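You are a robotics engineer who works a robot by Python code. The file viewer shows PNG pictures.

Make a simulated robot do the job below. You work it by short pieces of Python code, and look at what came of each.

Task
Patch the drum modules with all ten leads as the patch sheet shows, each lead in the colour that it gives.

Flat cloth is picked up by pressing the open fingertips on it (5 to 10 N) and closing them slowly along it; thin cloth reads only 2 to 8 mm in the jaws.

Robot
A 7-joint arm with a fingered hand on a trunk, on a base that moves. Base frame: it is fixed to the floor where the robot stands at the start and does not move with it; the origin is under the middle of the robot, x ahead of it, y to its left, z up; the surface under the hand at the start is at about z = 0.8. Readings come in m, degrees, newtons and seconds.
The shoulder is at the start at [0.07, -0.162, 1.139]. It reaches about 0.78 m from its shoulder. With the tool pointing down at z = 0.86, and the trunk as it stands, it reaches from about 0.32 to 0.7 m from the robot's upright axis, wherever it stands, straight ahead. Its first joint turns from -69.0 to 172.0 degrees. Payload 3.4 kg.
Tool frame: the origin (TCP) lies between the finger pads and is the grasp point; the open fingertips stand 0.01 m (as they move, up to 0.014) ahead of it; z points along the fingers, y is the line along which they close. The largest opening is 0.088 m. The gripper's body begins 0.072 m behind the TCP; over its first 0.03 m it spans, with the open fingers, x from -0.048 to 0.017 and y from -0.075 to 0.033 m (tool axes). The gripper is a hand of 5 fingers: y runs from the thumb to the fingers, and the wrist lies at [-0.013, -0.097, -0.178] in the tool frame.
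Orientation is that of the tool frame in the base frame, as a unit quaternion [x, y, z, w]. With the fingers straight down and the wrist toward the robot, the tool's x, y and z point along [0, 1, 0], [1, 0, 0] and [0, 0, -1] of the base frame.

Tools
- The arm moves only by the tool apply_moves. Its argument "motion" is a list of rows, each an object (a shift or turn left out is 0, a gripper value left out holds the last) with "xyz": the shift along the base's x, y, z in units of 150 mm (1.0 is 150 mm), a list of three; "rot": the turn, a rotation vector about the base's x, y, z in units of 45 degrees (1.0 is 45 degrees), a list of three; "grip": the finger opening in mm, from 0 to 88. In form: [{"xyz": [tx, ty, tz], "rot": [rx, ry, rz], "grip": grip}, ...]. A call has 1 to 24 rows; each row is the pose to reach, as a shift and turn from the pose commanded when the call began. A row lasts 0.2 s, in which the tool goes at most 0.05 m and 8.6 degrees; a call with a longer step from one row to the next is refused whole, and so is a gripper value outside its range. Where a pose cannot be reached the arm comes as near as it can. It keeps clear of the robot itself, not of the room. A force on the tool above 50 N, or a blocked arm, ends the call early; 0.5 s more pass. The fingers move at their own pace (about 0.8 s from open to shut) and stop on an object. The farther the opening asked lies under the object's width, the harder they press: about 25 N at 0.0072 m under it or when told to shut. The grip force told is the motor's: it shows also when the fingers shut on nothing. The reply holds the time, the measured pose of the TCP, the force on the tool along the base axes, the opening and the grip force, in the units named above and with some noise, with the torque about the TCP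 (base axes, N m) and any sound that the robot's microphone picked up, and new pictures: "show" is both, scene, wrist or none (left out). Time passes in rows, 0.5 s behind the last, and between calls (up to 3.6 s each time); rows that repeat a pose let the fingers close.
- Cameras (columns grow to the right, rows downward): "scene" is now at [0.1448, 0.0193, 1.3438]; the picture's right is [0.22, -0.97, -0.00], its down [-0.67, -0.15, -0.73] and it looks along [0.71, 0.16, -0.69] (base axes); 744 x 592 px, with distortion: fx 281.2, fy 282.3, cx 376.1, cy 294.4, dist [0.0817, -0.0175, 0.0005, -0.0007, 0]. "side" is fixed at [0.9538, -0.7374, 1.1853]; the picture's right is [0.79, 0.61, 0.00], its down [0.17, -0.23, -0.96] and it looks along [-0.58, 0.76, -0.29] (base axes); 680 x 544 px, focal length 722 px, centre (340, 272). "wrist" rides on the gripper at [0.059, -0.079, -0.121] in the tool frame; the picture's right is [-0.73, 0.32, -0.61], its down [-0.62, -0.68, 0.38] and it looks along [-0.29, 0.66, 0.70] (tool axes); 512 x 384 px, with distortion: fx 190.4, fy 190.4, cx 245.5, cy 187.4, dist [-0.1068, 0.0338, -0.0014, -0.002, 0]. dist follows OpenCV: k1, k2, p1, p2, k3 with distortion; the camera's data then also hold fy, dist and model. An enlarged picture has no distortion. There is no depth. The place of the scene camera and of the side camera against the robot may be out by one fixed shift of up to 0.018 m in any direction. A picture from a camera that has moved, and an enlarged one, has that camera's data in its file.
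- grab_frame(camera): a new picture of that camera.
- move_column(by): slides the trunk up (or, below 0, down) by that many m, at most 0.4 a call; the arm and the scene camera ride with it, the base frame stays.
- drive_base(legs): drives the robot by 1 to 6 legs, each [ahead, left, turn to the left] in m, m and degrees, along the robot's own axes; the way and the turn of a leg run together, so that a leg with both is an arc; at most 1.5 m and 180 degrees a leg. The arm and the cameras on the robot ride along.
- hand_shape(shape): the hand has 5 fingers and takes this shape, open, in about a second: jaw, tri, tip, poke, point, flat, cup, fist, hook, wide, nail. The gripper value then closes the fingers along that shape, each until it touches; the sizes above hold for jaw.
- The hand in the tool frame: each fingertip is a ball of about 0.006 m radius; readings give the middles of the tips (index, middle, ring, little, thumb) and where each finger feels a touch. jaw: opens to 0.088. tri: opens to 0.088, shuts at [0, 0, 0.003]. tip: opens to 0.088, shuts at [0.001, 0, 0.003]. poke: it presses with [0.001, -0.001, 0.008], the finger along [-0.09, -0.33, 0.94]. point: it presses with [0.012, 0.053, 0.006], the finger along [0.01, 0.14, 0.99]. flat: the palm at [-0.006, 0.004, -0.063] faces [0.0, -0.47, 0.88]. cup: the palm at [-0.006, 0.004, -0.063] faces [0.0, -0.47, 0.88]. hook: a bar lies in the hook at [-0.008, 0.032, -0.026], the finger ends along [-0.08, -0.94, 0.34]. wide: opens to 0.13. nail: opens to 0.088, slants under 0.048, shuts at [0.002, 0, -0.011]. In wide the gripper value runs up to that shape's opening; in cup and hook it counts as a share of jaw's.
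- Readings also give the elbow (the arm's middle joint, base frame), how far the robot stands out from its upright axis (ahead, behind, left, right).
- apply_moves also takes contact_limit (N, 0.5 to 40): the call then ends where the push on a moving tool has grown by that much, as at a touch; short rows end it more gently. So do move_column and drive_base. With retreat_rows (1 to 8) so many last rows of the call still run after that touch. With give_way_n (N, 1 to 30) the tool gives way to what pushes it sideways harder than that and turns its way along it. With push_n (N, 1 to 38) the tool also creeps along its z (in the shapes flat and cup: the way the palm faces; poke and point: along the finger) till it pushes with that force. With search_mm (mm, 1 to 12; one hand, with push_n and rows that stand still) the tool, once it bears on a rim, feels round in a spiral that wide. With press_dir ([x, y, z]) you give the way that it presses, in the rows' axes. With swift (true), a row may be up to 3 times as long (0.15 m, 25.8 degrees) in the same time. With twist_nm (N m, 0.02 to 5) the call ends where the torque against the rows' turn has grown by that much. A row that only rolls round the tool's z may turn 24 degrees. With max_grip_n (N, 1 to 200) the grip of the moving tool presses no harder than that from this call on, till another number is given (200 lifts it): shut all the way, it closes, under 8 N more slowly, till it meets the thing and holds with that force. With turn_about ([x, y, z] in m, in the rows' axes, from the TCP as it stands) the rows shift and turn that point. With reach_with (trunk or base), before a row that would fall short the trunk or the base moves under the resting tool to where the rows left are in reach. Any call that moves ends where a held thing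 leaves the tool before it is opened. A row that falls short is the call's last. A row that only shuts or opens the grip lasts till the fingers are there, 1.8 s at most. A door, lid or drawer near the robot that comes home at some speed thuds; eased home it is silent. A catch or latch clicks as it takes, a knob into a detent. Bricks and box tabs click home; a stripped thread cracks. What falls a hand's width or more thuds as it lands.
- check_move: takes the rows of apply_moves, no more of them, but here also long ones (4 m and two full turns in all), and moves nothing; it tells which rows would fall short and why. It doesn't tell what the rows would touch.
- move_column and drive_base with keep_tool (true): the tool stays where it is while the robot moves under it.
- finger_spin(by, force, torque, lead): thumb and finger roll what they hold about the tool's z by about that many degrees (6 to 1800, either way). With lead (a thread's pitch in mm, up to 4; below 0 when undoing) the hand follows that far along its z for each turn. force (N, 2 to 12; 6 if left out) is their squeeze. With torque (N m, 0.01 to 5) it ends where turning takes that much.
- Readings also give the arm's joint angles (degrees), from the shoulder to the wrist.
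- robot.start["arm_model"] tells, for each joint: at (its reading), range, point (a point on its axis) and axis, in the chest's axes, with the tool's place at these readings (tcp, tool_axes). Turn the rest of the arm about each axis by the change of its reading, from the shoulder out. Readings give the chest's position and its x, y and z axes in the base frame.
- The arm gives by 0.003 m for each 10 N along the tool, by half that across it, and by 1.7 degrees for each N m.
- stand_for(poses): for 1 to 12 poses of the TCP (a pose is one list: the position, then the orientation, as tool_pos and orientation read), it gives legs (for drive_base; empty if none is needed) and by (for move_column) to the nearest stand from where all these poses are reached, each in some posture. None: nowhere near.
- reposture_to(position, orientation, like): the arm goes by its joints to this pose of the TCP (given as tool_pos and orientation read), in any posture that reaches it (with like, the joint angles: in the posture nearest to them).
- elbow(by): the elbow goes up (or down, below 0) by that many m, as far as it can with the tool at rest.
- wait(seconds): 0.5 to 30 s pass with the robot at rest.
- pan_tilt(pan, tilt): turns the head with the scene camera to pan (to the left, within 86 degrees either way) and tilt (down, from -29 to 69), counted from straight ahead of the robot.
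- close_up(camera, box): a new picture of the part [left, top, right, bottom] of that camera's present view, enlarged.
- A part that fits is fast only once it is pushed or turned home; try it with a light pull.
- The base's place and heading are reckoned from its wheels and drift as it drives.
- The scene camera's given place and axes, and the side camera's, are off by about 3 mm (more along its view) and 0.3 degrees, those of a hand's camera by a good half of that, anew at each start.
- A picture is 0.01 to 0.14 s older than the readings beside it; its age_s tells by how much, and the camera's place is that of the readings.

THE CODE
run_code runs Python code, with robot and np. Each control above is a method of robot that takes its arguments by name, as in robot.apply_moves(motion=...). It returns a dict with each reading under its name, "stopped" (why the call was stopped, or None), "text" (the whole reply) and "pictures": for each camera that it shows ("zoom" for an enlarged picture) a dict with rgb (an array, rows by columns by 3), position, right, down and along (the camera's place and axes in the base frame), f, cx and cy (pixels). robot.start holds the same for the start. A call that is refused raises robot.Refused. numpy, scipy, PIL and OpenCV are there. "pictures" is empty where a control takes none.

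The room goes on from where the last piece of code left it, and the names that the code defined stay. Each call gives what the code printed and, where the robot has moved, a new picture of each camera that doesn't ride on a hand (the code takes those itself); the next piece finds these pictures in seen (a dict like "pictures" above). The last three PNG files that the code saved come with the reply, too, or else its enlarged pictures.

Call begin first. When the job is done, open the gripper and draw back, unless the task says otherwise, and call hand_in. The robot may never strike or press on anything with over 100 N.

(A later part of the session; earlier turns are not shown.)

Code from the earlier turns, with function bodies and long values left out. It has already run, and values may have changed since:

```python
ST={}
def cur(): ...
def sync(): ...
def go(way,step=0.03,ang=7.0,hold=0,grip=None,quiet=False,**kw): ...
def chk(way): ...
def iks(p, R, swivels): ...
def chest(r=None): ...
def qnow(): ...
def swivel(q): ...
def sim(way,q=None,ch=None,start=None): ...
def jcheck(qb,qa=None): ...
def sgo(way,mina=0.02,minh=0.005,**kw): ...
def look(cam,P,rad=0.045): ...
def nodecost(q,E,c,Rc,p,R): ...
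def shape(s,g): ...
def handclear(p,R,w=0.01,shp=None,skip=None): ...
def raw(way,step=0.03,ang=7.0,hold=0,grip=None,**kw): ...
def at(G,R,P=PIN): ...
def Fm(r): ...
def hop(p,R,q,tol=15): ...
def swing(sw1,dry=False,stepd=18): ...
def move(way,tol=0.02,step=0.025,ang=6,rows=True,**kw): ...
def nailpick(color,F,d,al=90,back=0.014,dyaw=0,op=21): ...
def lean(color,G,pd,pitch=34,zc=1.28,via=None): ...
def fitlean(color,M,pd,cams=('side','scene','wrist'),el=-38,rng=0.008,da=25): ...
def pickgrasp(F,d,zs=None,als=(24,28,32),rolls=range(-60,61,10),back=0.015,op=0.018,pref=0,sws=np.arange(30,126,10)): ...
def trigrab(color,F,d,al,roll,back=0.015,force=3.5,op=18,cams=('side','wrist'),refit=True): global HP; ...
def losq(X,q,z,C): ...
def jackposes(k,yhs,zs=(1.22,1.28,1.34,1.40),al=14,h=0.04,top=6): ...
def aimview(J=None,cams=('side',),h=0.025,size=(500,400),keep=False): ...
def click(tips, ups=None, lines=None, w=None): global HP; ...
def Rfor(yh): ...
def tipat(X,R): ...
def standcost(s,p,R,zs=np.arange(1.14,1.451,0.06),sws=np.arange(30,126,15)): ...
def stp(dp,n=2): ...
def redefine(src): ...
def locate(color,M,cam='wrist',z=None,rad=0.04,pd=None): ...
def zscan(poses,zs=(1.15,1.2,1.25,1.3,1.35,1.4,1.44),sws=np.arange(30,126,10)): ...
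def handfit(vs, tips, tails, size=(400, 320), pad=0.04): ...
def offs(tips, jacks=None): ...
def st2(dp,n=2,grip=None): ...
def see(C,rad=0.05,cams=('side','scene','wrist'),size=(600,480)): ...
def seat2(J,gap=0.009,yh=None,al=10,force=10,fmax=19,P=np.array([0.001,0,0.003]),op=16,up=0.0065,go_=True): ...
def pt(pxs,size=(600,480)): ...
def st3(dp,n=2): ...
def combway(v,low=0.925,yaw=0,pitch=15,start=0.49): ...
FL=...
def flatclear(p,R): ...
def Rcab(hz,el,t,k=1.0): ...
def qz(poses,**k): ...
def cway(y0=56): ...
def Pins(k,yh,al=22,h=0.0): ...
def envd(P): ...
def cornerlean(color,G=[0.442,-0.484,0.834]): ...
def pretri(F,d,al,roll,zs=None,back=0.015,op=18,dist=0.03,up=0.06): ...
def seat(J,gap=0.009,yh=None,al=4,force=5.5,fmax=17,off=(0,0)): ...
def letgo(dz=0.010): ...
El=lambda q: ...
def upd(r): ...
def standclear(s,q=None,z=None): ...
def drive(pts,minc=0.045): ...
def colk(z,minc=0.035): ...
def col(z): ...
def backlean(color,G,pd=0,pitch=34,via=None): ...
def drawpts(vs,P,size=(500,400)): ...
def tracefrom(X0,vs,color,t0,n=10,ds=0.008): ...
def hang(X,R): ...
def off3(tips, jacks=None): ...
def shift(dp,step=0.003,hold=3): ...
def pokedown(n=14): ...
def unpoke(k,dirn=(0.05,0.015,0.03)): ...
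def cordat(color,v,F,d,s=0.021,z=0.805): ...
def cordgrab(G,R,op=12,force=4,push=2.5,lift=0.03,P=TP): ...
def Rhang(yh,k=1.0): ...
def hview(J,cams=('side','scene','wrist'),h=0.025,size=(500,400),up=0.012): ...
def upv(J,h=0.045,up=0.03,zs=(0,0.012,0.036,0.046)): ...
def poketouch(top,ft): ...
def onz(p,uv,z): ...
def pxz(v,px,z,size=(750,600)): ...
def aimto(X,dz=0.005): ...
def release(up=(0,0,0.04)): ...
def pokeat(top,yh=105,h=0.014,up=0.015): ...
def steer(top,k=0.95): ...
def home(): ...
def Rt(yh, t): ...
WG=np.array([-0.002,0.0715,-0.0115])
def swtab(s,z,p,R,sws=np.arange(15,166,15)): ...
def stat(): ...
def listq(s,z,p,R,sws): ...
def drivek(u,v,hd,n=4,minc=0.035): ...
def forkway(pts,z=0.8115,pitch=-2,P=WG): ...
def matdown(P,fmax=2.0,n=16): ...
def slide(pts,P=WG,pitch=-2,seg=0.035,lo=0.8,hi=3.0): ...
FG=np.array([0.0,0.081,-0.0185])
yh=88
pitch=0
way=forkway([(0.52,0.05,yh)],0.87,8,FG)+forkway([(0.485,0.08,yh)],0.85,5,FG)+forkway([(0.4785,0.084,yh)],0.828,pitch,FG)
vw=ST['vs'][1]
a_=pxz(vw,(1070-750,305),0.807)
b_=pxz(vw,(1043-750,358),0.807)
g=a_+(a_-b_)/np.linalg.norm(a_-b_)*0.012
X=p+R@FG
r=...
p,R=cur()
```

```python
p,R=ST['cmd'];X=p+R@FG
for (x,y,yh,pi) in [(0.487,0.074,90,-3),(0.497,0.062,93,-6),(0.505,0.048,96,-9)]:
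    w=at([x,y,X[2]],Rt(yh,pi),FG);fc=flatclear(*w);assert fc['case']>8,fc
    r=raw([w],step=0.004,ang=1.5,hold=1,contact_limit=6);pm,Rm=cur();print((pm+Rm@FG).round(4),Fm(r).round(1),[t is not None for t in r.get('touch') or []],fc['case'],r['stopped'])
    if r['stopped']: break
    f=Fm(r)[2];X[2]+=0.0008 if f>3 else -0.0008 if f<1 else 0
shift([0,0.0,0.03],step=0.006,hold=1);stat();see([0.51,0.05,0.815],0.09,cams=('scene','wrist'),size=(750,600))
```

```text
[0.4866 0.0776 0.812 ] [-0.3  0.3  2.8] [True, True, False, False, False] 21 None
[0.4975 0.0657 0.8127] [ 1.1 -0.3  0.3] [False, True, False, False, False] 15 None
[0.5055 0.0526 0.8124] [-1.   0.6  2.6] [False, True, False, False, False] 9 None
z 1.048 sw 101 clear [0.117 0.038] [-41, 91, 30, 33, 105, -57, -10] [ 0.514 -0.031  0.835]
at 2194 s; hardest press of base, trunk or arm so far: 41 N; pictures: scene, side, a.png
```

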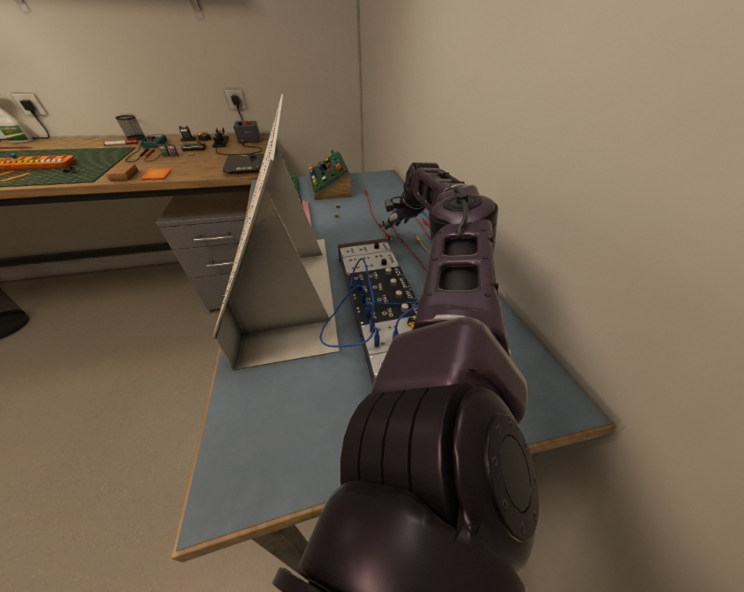

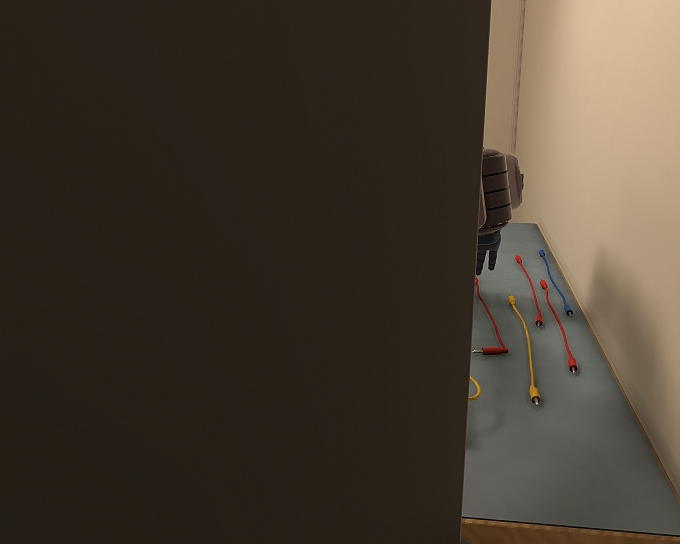

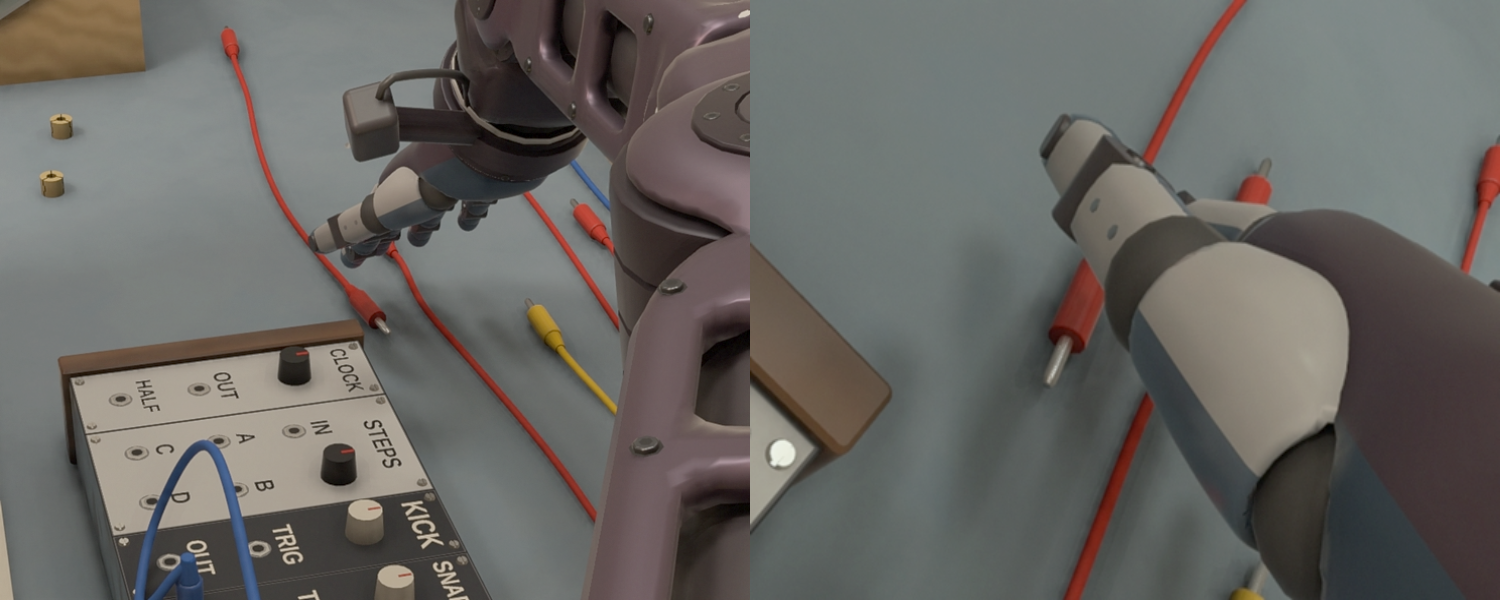

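```python
F,d,e,v=locate('r',[0.503,0.05,0.807],'scene',pd=-75,rad=0.018);print(F,d)
sgo(forkway([(0.53,0.03,95)],0.88,0,FG),step=0.01,ang=4,quiet=True);shape('wide',130)
X=F-0.024*d;pts=[(X[0],X[1],98),(0.516,-0.01,100),(0.522,-0.06,97)]
way=forkway([(X[0],X[1]-0.005,98)],0.85,0)+forkway(pts[:1],0.826,0)
print(sim(way),sim(way+forkway(pts,0.8135,-1)),chk(way+forkway(pts,0.8135,-1))[:100])
go(way,step=0.008,ang=3,hold=2,contact_limit=6);stat();see([0.505,0.03,0.812],0.05,cams=('scene','wrist'),size=(750,600))
```

```text
plug mid [0.5076 0.0551 0.807 ] ang -81.4 err 0.54
[0.5094 0.0433 0.807 ] [ 0.15   -0.9887  0.    ]
{'q': array([-62.,  97.,  17.,  27., 151., -40., -28.]), 'arm': 0.096, 'hand': 0.03, 'marg': 4, 'err': 0.0, 'jump': 52, 'sw': 135} {'q': array([ 21., 118., -83.,  84., 163.,  -8., -30.]), 'arm': 0.096, 'hand': 0.02, 'marg': 0, 'err': 0.0332, 'jump': 59, 'sw': 153} every row is in reach
fingertips at the last pose, as now bent (base frame): [[0.435, 0.204, 0.81], 
t=2202 tcp [ 0.5147 -0.0008  0.8141] F [ 0.3 -0.2 -0.6] w 0.1296 g 0.1 elb [ 0.465 -0.344  1.042] q [-66, 99, 13, 24, 161, -42, -32] 
z 1.039 sw 143 clear [0.102 0.029] [-66, 99, 13, 24, 161, -42, -32] [ 0.515 -0.001  0.814]
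at 2202 s; hardest press of base, trunk or arm so far: 41 N; pictures: scene, side, a.png
```

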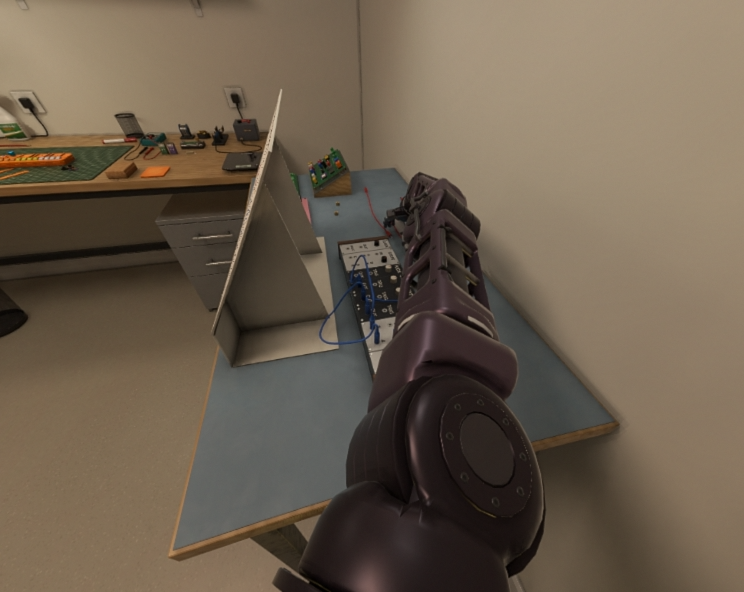

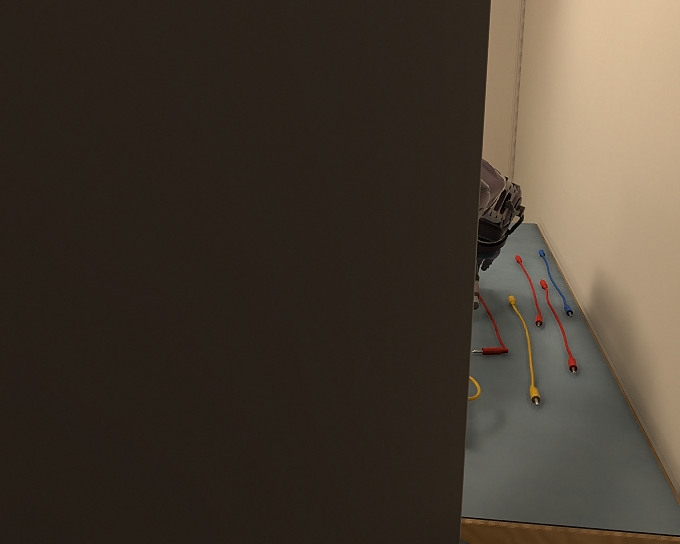

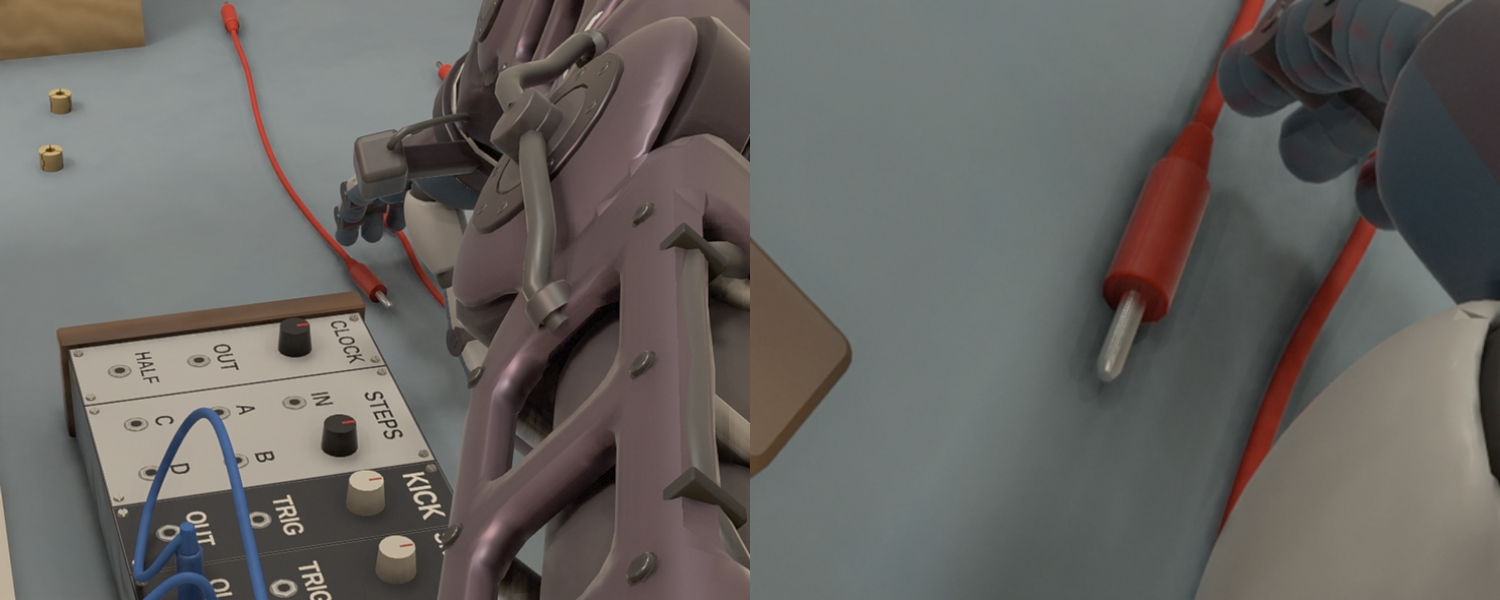

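```python
vw=ST['vs'][1];a_=pxz(vw,(1134-750,297),0.807);b_=pxz(vw,(1188-750,165),0.807);p,R=cur();print(a_,b_,p+R@WG)
g=0.35*a_+0.65*b_;p,R=ST['cmd'];X=p+R@WG;shift([g[0]-X[0],g[1]-X[1],0]);stat();swing(70,dry=True,stepd=15)
```

```text
[0.508  0.0367 0.807 ] [0.504  0.0637 0.807 ] [0.5067 0.0703 0.8255]
z 1.065 sw 125 clear [0.105 0.027] [-25, 92, -11, 36, 135, -36, -21] [ 0.514 -0.014  0.814]
112 [-52.  88.  29.  37. 117. -39. -15.] [ 0.116  0.025  0.205 13.747] 41
98 [-27.  84.  18.  37. 102. -44. -13.] [ 0.114  0.025  0.205 25.31 ] 25
84 [-17.  81.  21.  37.  89. -49. -12.] [ 0.112  0.025  0.203 25.31 ] 13
70 [ -9.  77.  26.  37.  76. -53. -13.] [ 0.097  0.025  0.202 25.31 ] 12
at 2204 s; hardest press of base, trunk or arm so far: 41 N; pictures: scene, side
```

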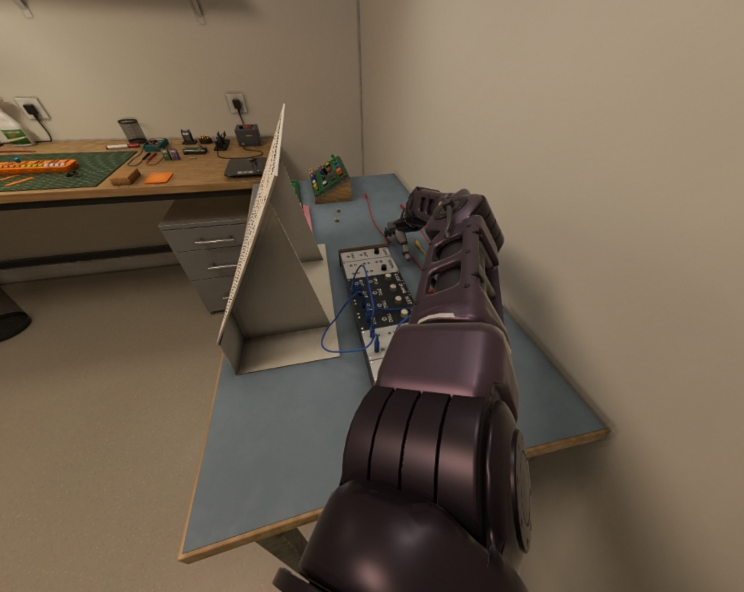

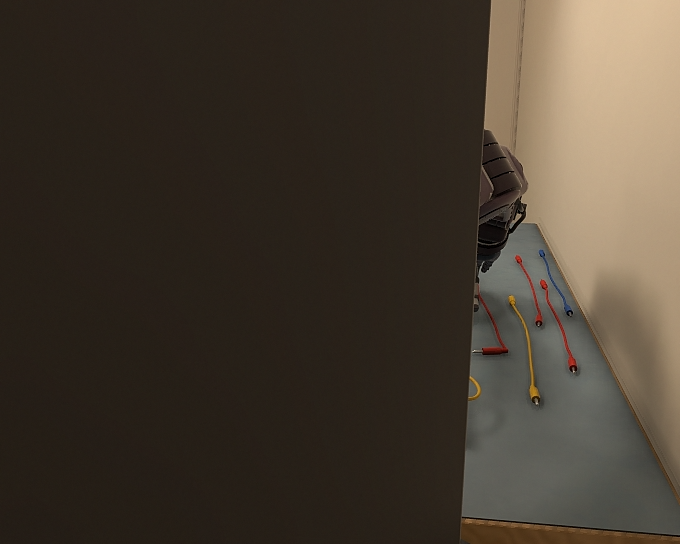

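```python
shift([0,0,0.02],step=0.005,hold=1);swing(68,stepd=10);shift([0,0,-0.022],step=0.005,hold=2)
vw=look('wrist',[0.505,0.05,0.807],0.04);F,d,e,v=locate('r',[0.506,0.05,0.807],'wrist',pd=-81,rad=0.015)
g=F-0.016*d;p,R=cur();X=p+R@WG;print(g,X);shift([g[0]-X[0],g[1]-X[1],0]);shift([0,0,-0.004])
def plugdown(P=WG):
    for i in range(12):
        r=shift([0,0,-0.001],hold=1)
        if Fm(r)[2]>1.8: break
    p,R=cur();print((p+R@P).round(4),Fm(r).round(1),[t is not None for t in r.get('touch') or []])
plugdown();slide([(0.514,0.0,100),(0.518,-0.045,98)],pitch=-2,lo=1.0)
see([0.52,-0.02,0.812],0.08,cams=('scene','wrist'),size=(750,600))
```

```text
Traceback (most recent call last):
  File "code404", line 1, in <module>
    shift([0,0,0.02],step=0.005,hold=1);swing(68,stepd=10);shift([0,0,-0.022],step=0.005,hold=2)
                                        ~~~~~^^^^^^^^^^^^^
  File "code167", line 11, in swing
    else: assert nc[1]>0.025 and nc[3]>0.015 and nc[4]>9 and j<60,(s,nc,j)
                 ^^^^^^^^^^^^^^^^^^^^^^^^^^^^^^^^^^^^^^^^^^^^^^^^
AssertionError: (np.float64(106.07837430292454), (np.float64(0.0), np.float64(0.12446061807459777), np.float64(0.0389385083856377), np.float64(0.20544231236281457), np.float64(27.182305651744727)), np.float64(62.131400690708126))
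at 2205 s; hardest press of base, trunk or arm so far: 41 N; pictures: scene, side
```

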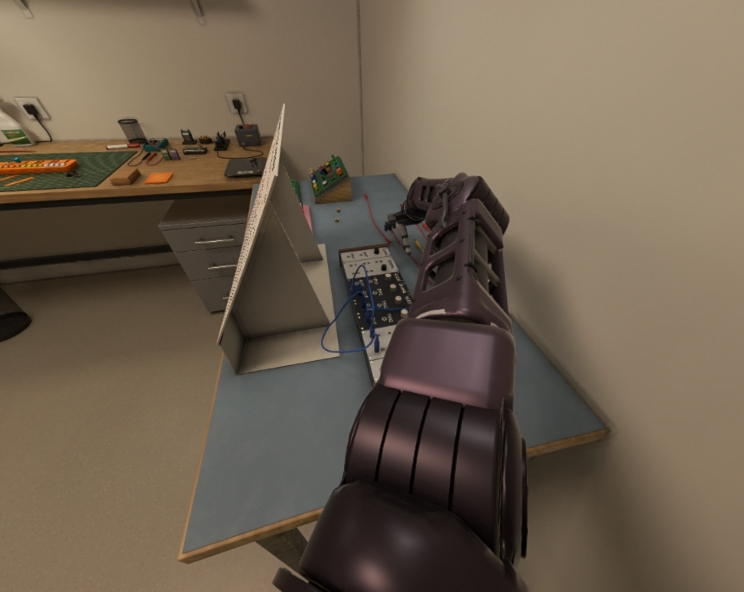

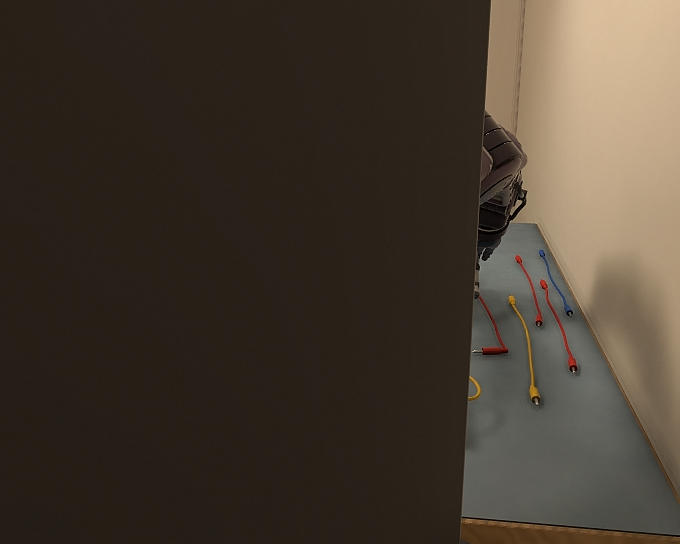

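```python
def swto(sw,dev=0.02):
    p,R=ST['cmd'];c,Rc=chest();S=iks(Rc.T@(p-c),Rc.T@R,[sw]);q=min(S,key=lambda t:abs(t[1]-qnow()).sum())[1]
    cl,lo,hi,tc=jcheck(q);print(np.degrees(q).round(),cl,(lo-p).round(3),(hi-p).round(3))
    assert cl[0]>0.03 and cl[1]>0.015 and (lo-p).min()>-dev and (hi-p)[:2].max()<dev
    hop(p,R,q);stat()
stat();swto(68,0.015)
```

```text
z 1.065 sw 135 clear [0.112 0.041] [-15, 97, -29, 38, 146, -35, -23] [ 0.512 -0.015  0.834]
[-12.  78.  31.  39.  74. -56. -12.] [0.105 0.021] [-0.036 -0.    -0.007] [-0.     0.003  0.001]
Traceback (most recent call last):
  File "code405", line 6, in <module>
    stat();swto(68,0.015)
           ~~~~^^^^^^^^^^
  File "code405", line 4, in swto
    assert cl[0]>0.03 and cl[1]>0.015 and (lo-p).min()>-dev and (hi-p)[:2].max()<dev
           ^^^^^^^^^^^^^^^^^^^^^^^^^^^^^^^^^^^^^^^^^^^^^^^^^^^^^^^^^^^^^^^^^^^^^^^^^
AssertionError
at 2205 s; hardest press of base, trunk or arm so far: 41 N; pictures: none, as the robot has not moved
```

```python
def swing2(sw1,dq=24,dry=False):
    p,R=ST['cmd'];c,Rc=chest();s0=swivel(qnow());q=qnow();ql=q;L=[];mn=np.array([9,9,999.]);jm=0
    for s in np.linspace(s0,sw1,int(abs(sw1-s0)/0.4)+2)[1:]:
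        S=iks(Rc.T@(p-c),Rc.T@R,[s]);assert S,'none at %.0f'%s
        _,qn,E=min(S,key=lambda t:abs(t[1]-q).max());nc=nodecost(qn,E,c,Rc,p,R);mn=np.minimum(mn,[nc[1],nc[3],nc[4]]);jm=max(jm,np.degrees(abs(qn-q)).max())
        if np.degrees(abs(qn-ql)).max()>dq and q is not ql: L.append(q);ql=q
        q=qn
    L.append(q);print('hops',len(L),'arm/self/marg',mn.round(3),'jump %.0f'%jm)
    if dry: return
    assert mn[0]>0.025 and mn[1]>0.015 and mn[2]>1 and jm<45
    for q in L: hop(p,R,q)
    stat()
swing2(68,dry=True)
```

```text
hops 9 arm/self/marg [0.105 0.203 0.088] jump 180
at 2205 s; hardest press of base, trunk or arm so far: 41 N; pictures: none, as the robot has not moved
```

```python
shift([0.003,-0.004,-0.018],step=0.005,hold=1);stat();swing2(68,dry=True)
```

```text
z 1.058 sw 133 clear [0.108 0.029] [-6, 96, -37, 40, 143, -34, -22] [ 0.516 -0.018  0.815]
hops 8 arm/self/marg [0.092 0.202 0.477] jump 4
at 2206 s; hardest press of base, trunk or arm so far: 41 N; pictures: scene, side
```

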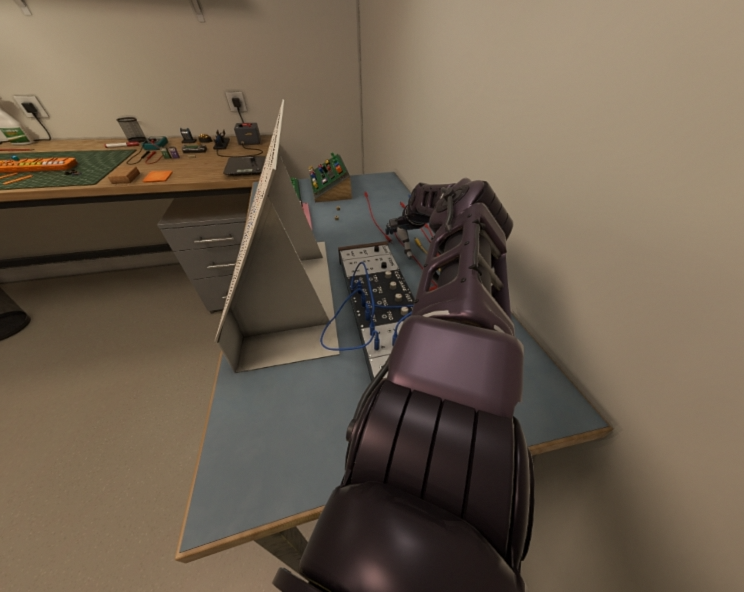

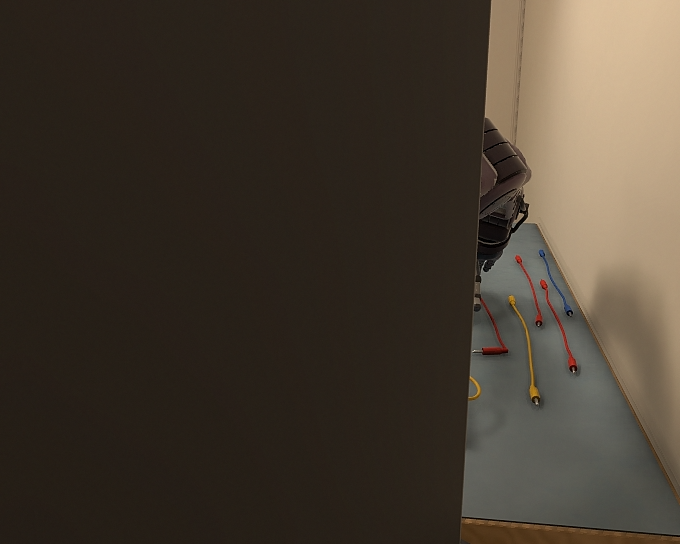

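```python
cmd=ST['cmd'];r=upd(robot.elbow(by=-0.09));sync();stat();print(r['stopped'],(cur()[0]-cmd[0]).round(4))
```

```text
z 1.023 sw 119 clear [0.108 0.028] [25, 97, -54, 43, 125, -40, -14] [ 0.517 -0.02   0.817]
None [0.0006 0.0012 0.0003]
at 2209 s; hardest press of base, trunk or arm so far: 41 N; pictures: scene, side
```

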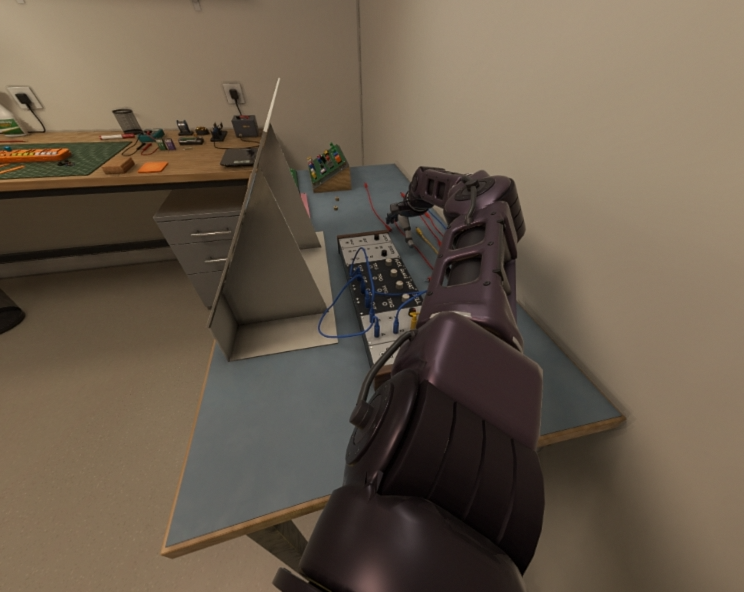

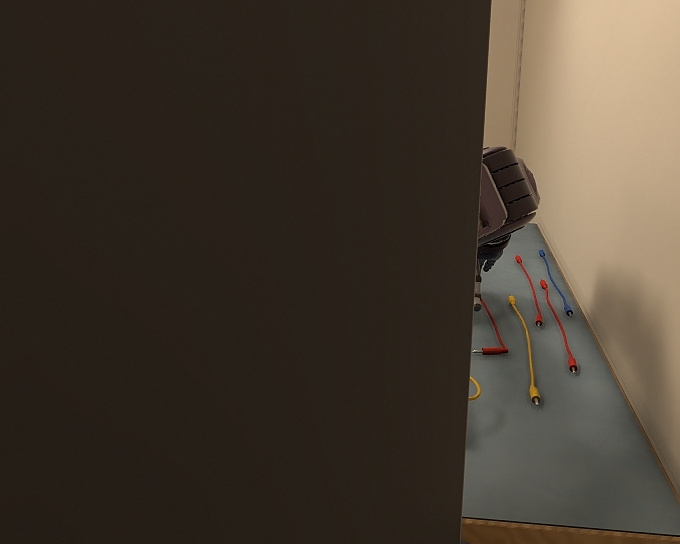

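```python
F,d,e,v=locate('r',[0.506,0.05,0.807],'wrist',pd=-81,rad=0.015)
g=F-0.016*d;p,R=cur();X=p+R@WG;print(g,X)
way=forkway([(g[0],g[1],98),(0.514,0.0,100),(0.518,-0.04,98)],0.8135,-2);print(sim(way),chk(way)[:80])
def plugdown(P=WG):
    for i in range(12):
        r=shift([0,0,-0.001],hold=1)
        if Fm(r)[2]>1.8: break
    p,R=cur();print((p+R@P).round(4),Fm(r).round(1),[t is not None for t in r.get('touch') or []])
shift([g[0]-X[0],g[1]-X[1],0]);shift([0,0,0.820-X[2]]);plugdown();slide([(0.514,0.0,100),(0.518,-0.04,98)],pitch=-2,lo=1.0)
see([0.52,-0.02,0.812],0.08,cams=('scene','wrist'),size=(750,600))
```

```text
plug mid [0.5054 0.0493 0.807 ] ang -81.1 err 0.26
[0.5048 0.0533 0.807 ] [0.5089 0.0514 0.8281]
{'q': array([ 25., 117., -79.,  78., 143., -18., -13.]), 'arm': 0.096, 'hand': 0.019, 'marg': 21, 'err': 0.0, 'jump': 19, 'sw': 145} every row is in reach
fingertips at the last pose, as now bent (base frame): [[0
[0.5042 0.0552 0.8146] [-0.4  0.7  2.6] [True, True, False, False, False]
[0.511 0.018 0.815] [0.4 0.9 2.4]  | [0.515 0.    0.817] [0.  0.8 1.7]  | [ 0.518 -0.036  0.816] [-0.3  0.9  2.6]  | [ 0.518 -0.041  0.817] [-0.3  1.   2.4]  | z 1.023 sw 143 clear [0.098 0.029] [28, 117, -80, 79, 139, -18, -10] [ 0.526 -0.113  0.807]
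at 2222 s; hardest press of base, trunk or arm so far: 41 N; pictures: scene, side, a.png
```

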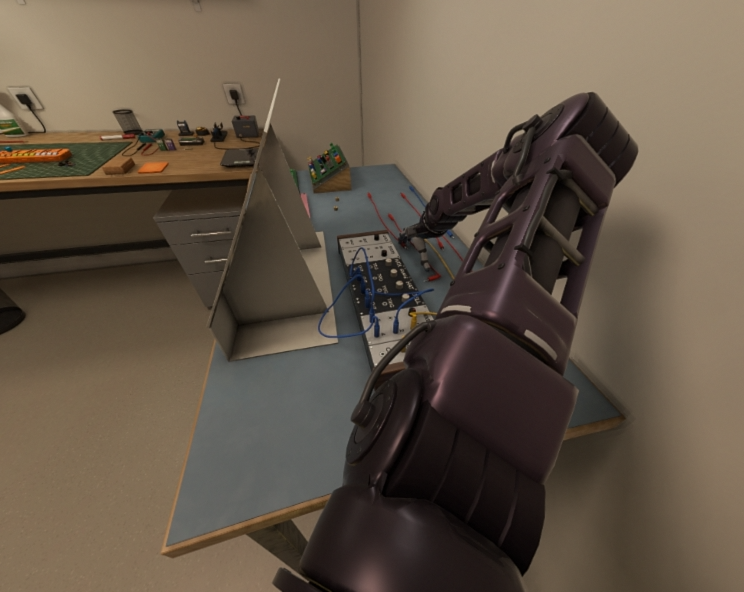

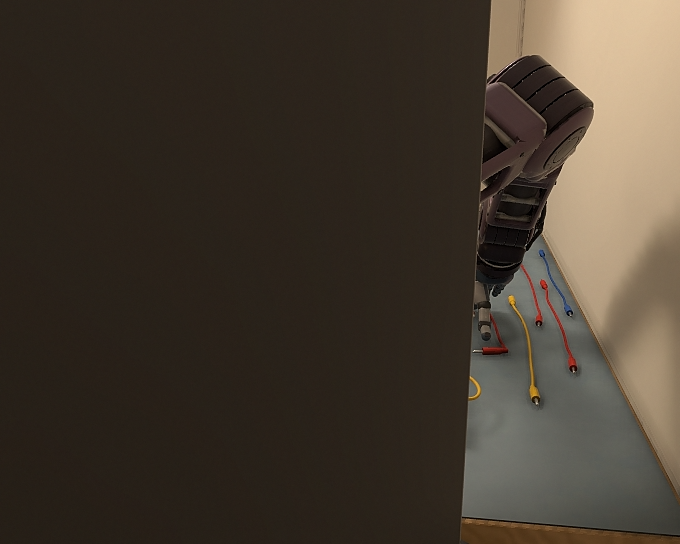

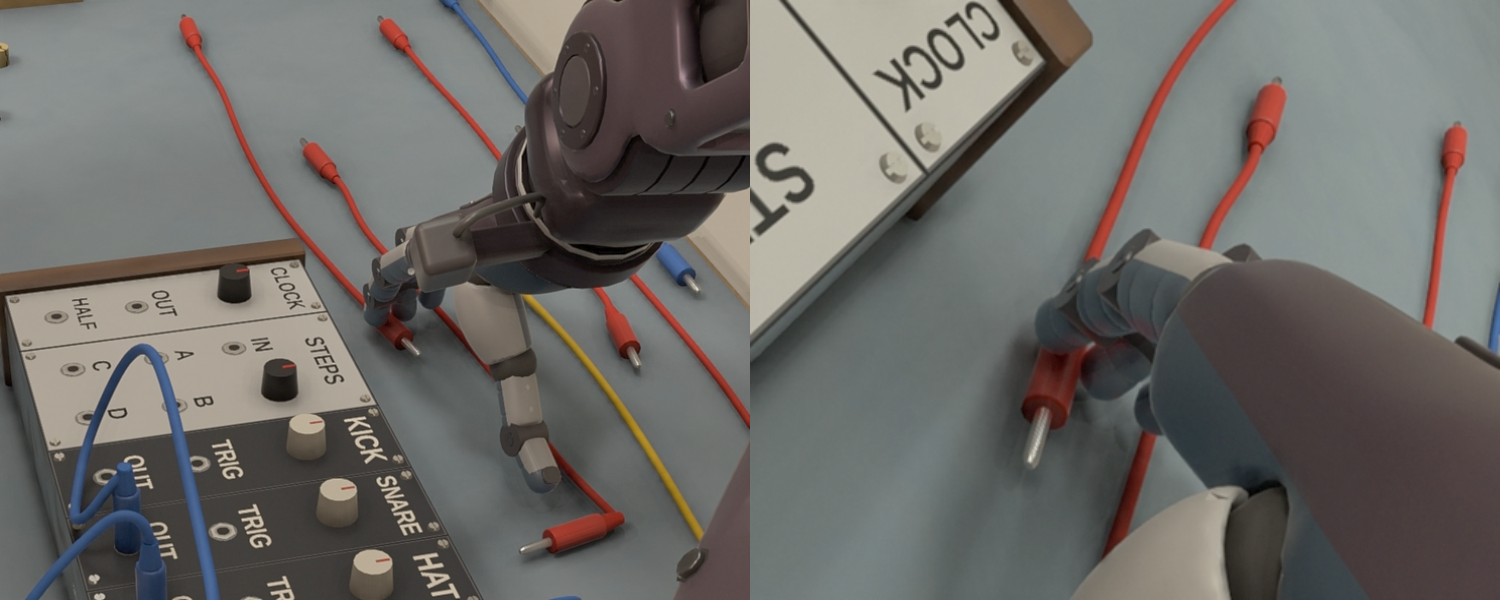

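```python
pts=[(0.521,-0.10,98),(0.523,-0.15,98)];way=forkway(pts,0.816,-6);s=sim(way);print(s,chk(way)[:80])
if s['err']<0.001 and s['arm']>0.04: slide(pts,pitch=-6,lo=1.0)
shift([0,0.003,0.04],step=0.008,hold=1);stat()
see([0.57,-0.08,0.812],0.16,cams=('scene','wrist'),size=(750,600))
```

```text
{'q': array([ 27., 132., -89., 104., 138.,  -8.,  -8.]), 'arm': 0.093, 'hand': 0.03, 'marg': 15, 'err': 0.0, 'jump': 7, 'sw': 152} every row is in reach
fingertips at the last pose, as now bent (base frame): [[0
[ 0.52  -0.076  0.816] [-0.4 -0.7  1.2]  | [ 0.521 -0.1    0.816] [0.7 0.5 2.2]  | [ 0.523 -0.134  0.816] [ 0.3 -0.2  2.6]  | [ 0.523 -0.147  0.815] [-0.1 -0.2  1.6]  | z 1.023 sw 152 clear [0.092 0.034] [28, 133, -89, 105, 136, -8, -6] [ 0.531 -0.219  0.811]
z 1.023 sw 148 clear [0.092 0.06 ] [29, 137, -85, 104, 136, -15, -6] [ 0.53  -0.218  0.849]
at 2232 s; hardest press of base, trunk or arm so far: 41 N; pictures: scene, side, a.png
```

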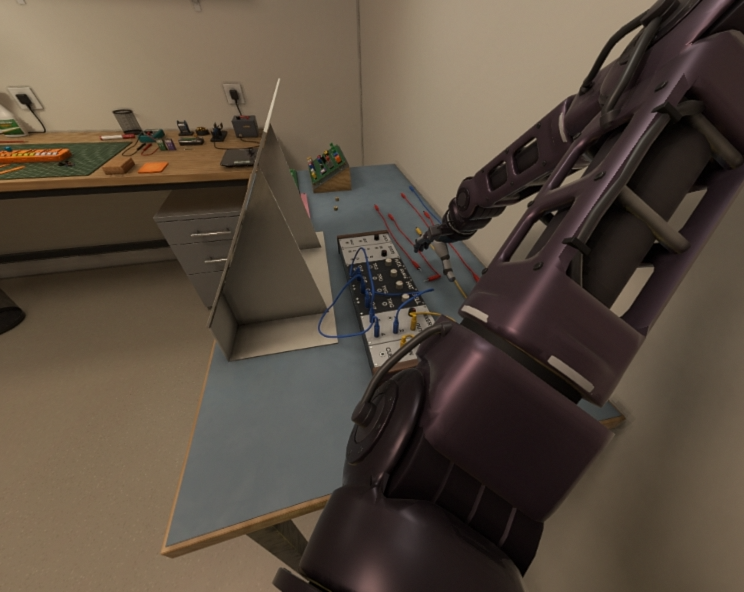

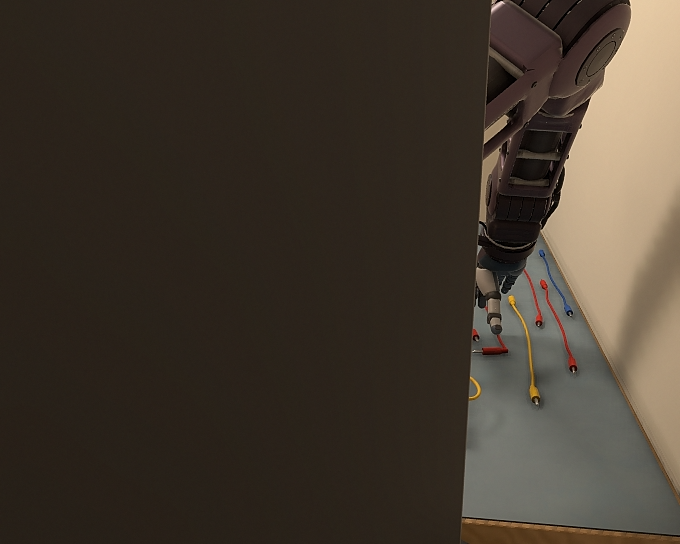

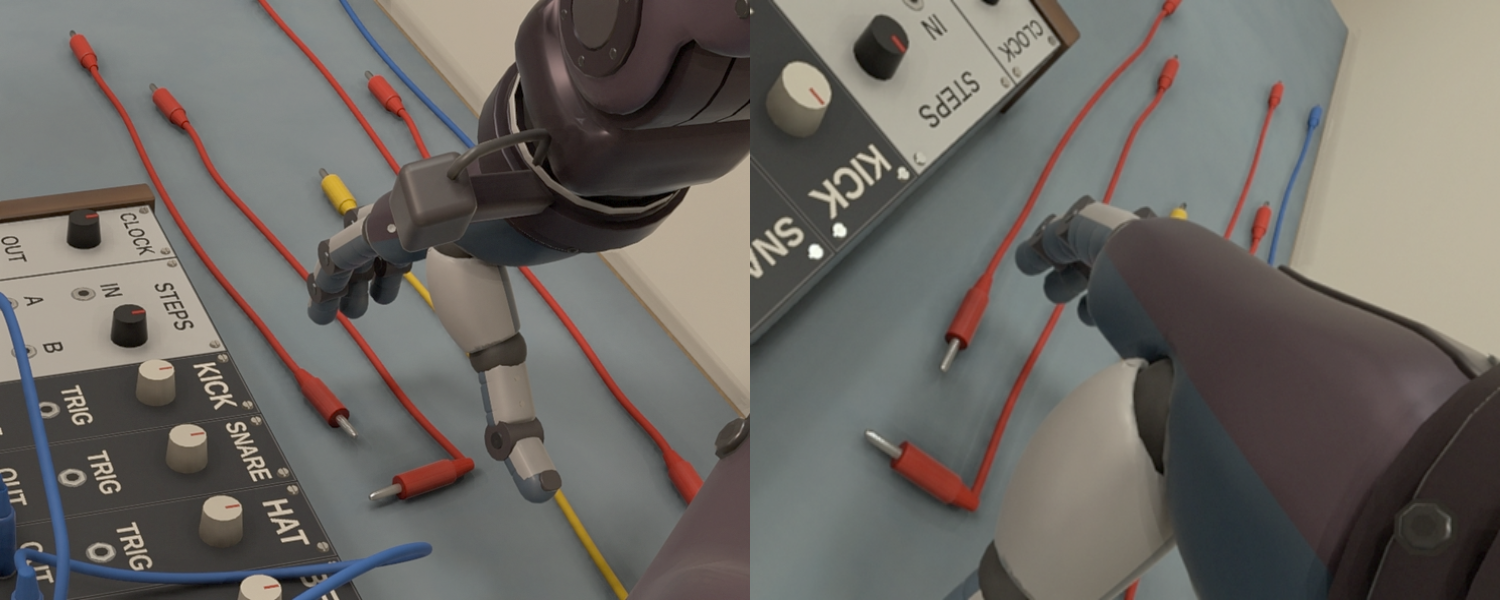

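```python
way=forkway([(0.57,-0.09,88)],0.86,-4)+forkway([(0.62,-0.058,80)],0.85,-3)+forkway([(0.62,-0.058,80)],0.826,-3)
print(sim(way),sim(way+forkway([(0.62,-0.058,80),(0.621,-0.17,80)],0.8135,-3)));sgo(way,step=0.012,ang=4,hold=2);stat()
F,d,e,v=locate('r',[0.62,-0.065,0.807],'wrist',pd=-90,rad=0.015);drawpts([v],[F,F-0.034*d],(750,600))
```

```text
{'q': array([ 26., 120., -87.,  74., 142., -19.,   1.]), 'arm': 0.049, 'hand': 0.047, 'marg': 12, 'err': 0.0, 'jump': 7, 'sw': 151} {'q': array([  28.,  134., -100.,  103.,  141.,   -0.,    1.]), 'arm': 0.048, 'hand': 0.046, 'marg': 12, 'err': 0.0, 'jump': 8, 'sw': 160}
t=2235 tcp [ 0.605  -0.1257  0.8168] F [-0.3 -0.3 -0.4] w 0.1298 g 0.0 elb [ 0.55  -0.435  1.14 ] q [28, 120, -88, 75, 139, -19, 3] 
z 1.023 sw 150 clear [0.049 0.047] [28, 120, -88, 75, 139, -19, 3] [ 0.605 -0.126  0.817]
plug mid [ 0.6193 -0.0751  0.807 ] ang -96.0 err 0.23
at 2235 s; hardest press of base, trunk or arm so far: 41 N; pictures: scene, side, a.png
```

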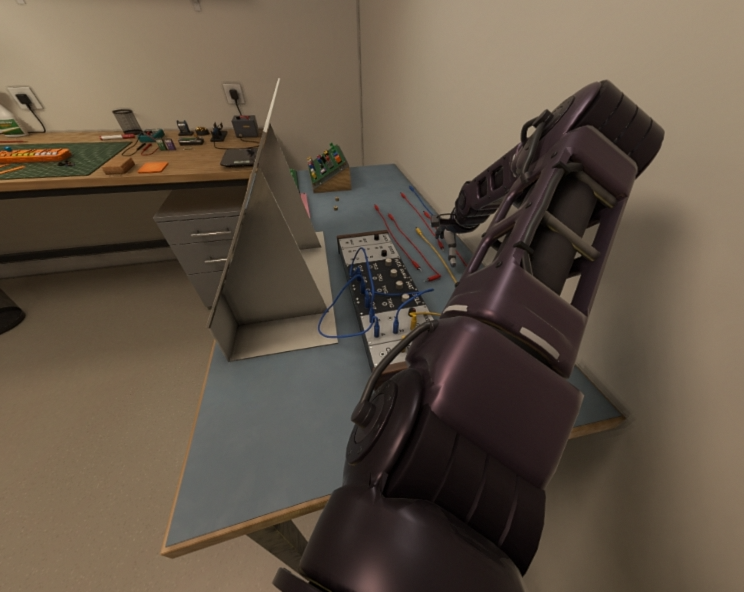

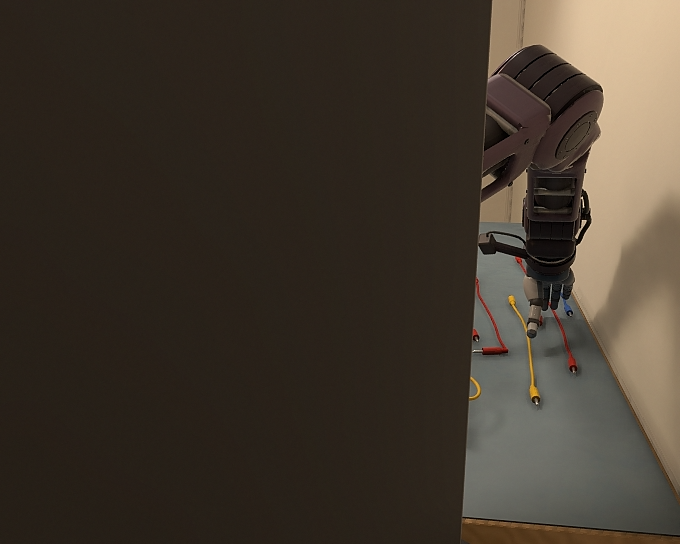

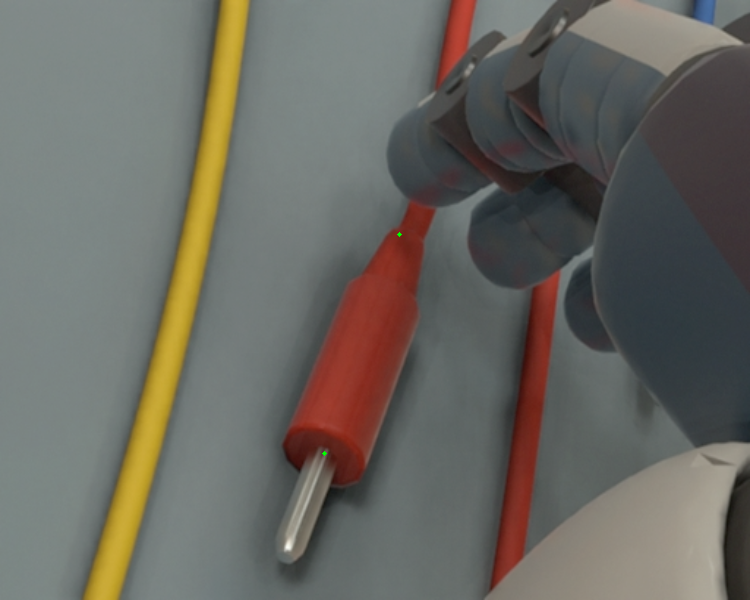

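```python
g=F-0.018*d+[0.0005,0,0];p,R=cur();X=p+R@WG;shift([g[0]-X[0],g[1]-X[1],0]);shift([0,0,0.820-X[2]]);plugdown()
slide([(0.622,-0.12,84),(0.622,-0.185,84)],pitch=-4,lo=1.0);shift([0,0.003,0.04],step=0.008,hold=1)
way=forkway([(0.61,-0.10,75)],0.87,-4);sgo(way,step=0.015,ang=4,quiet=True);r=shape('tri',88);print(np.array(r['fingertips']).round(4))
JG=(np.array(r['fingertips'][0])+r['fingertips'][1])/2
for yh in (50,57):
    w=forkway([(0.671,-0.012,yh)],0.8135,-4,JG);print(handclear(*w[0],0.088,'tri'));way=forkway([(0.65,-0.03,yh+5)],0.86,-4,JG)+w+forkway([(0.669,-0.16,yh)],0.8135,-4,JG);print(sim(way),chk(way)[:90])
see([0.62,-0.1,0.812],0.14,cams=('side','wrist'),size=(750,600))
```

```text
[ 0.6193 -0.0708  0.8159] [-0.9 -0.9  2.7] [True, True, False, False, False]
[ 0.622 -0.107  0.815] [-0.7 -0.   1.5]  | [ 0.621 -0.118  0.817] [ 0.4 -0.   3.4]  | [ 0.623 -0.154  0.815] [1.  1.2 0. ]  | [ 0.622 -0.184  0.815] [ 0.   0.  -0.2]  | z 1.023 sw 153 clear [0.036 0.039] [36, 137, -103, 104, 133, -5, 0] [ 0.613 -0.256  0.809]
[[ 0.0068  0.0495  0.0026]
 [-0.0083  0.0497  0.0026]
 [-0.0207 -0.006  -0.0463]
 [-0.0307 -0.0067 -0.0518]
 [ 0.0006 -0.0503  0.0011]]
[(4.8, 'mat', [7, 50, 3]), (8.3, 'wall', [-40, 16, -68]), (104.1, 'cheek', [62, -86, -128])]
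{'q': array([ -1., 129., -90.,  92., 149.,  -5.,  35.]), 'arm': 0.058, 'hand': 0.011, 'marg': 15, 'err': 0.0, 'jump': 25, 'sw': -180} every row is in reach
fingertips at the last pose, as now bent (base frame): [[0.61, 0.204
[(2.7, 'wall', [-40, 16, -68]), (4.8, 'mat', [7, 50, 3]), (111.6, 'case', [62, -86, -128])]
{'q': array([  9., 129., -93.,  91., 148.,  -5.,  25.]), 'arm': 0.044, 'hand': 0.007, 'marg': 16, 'err': 0.0, 'jump': 21, 'sw': 174} every row is in reach
fingertips at the last pose, as now bent (base frame): [[0.61, 0.203
at 2254 s; hardest press of base, trunk or arm so far: 41 N; pictures: scene, side, a.png
```

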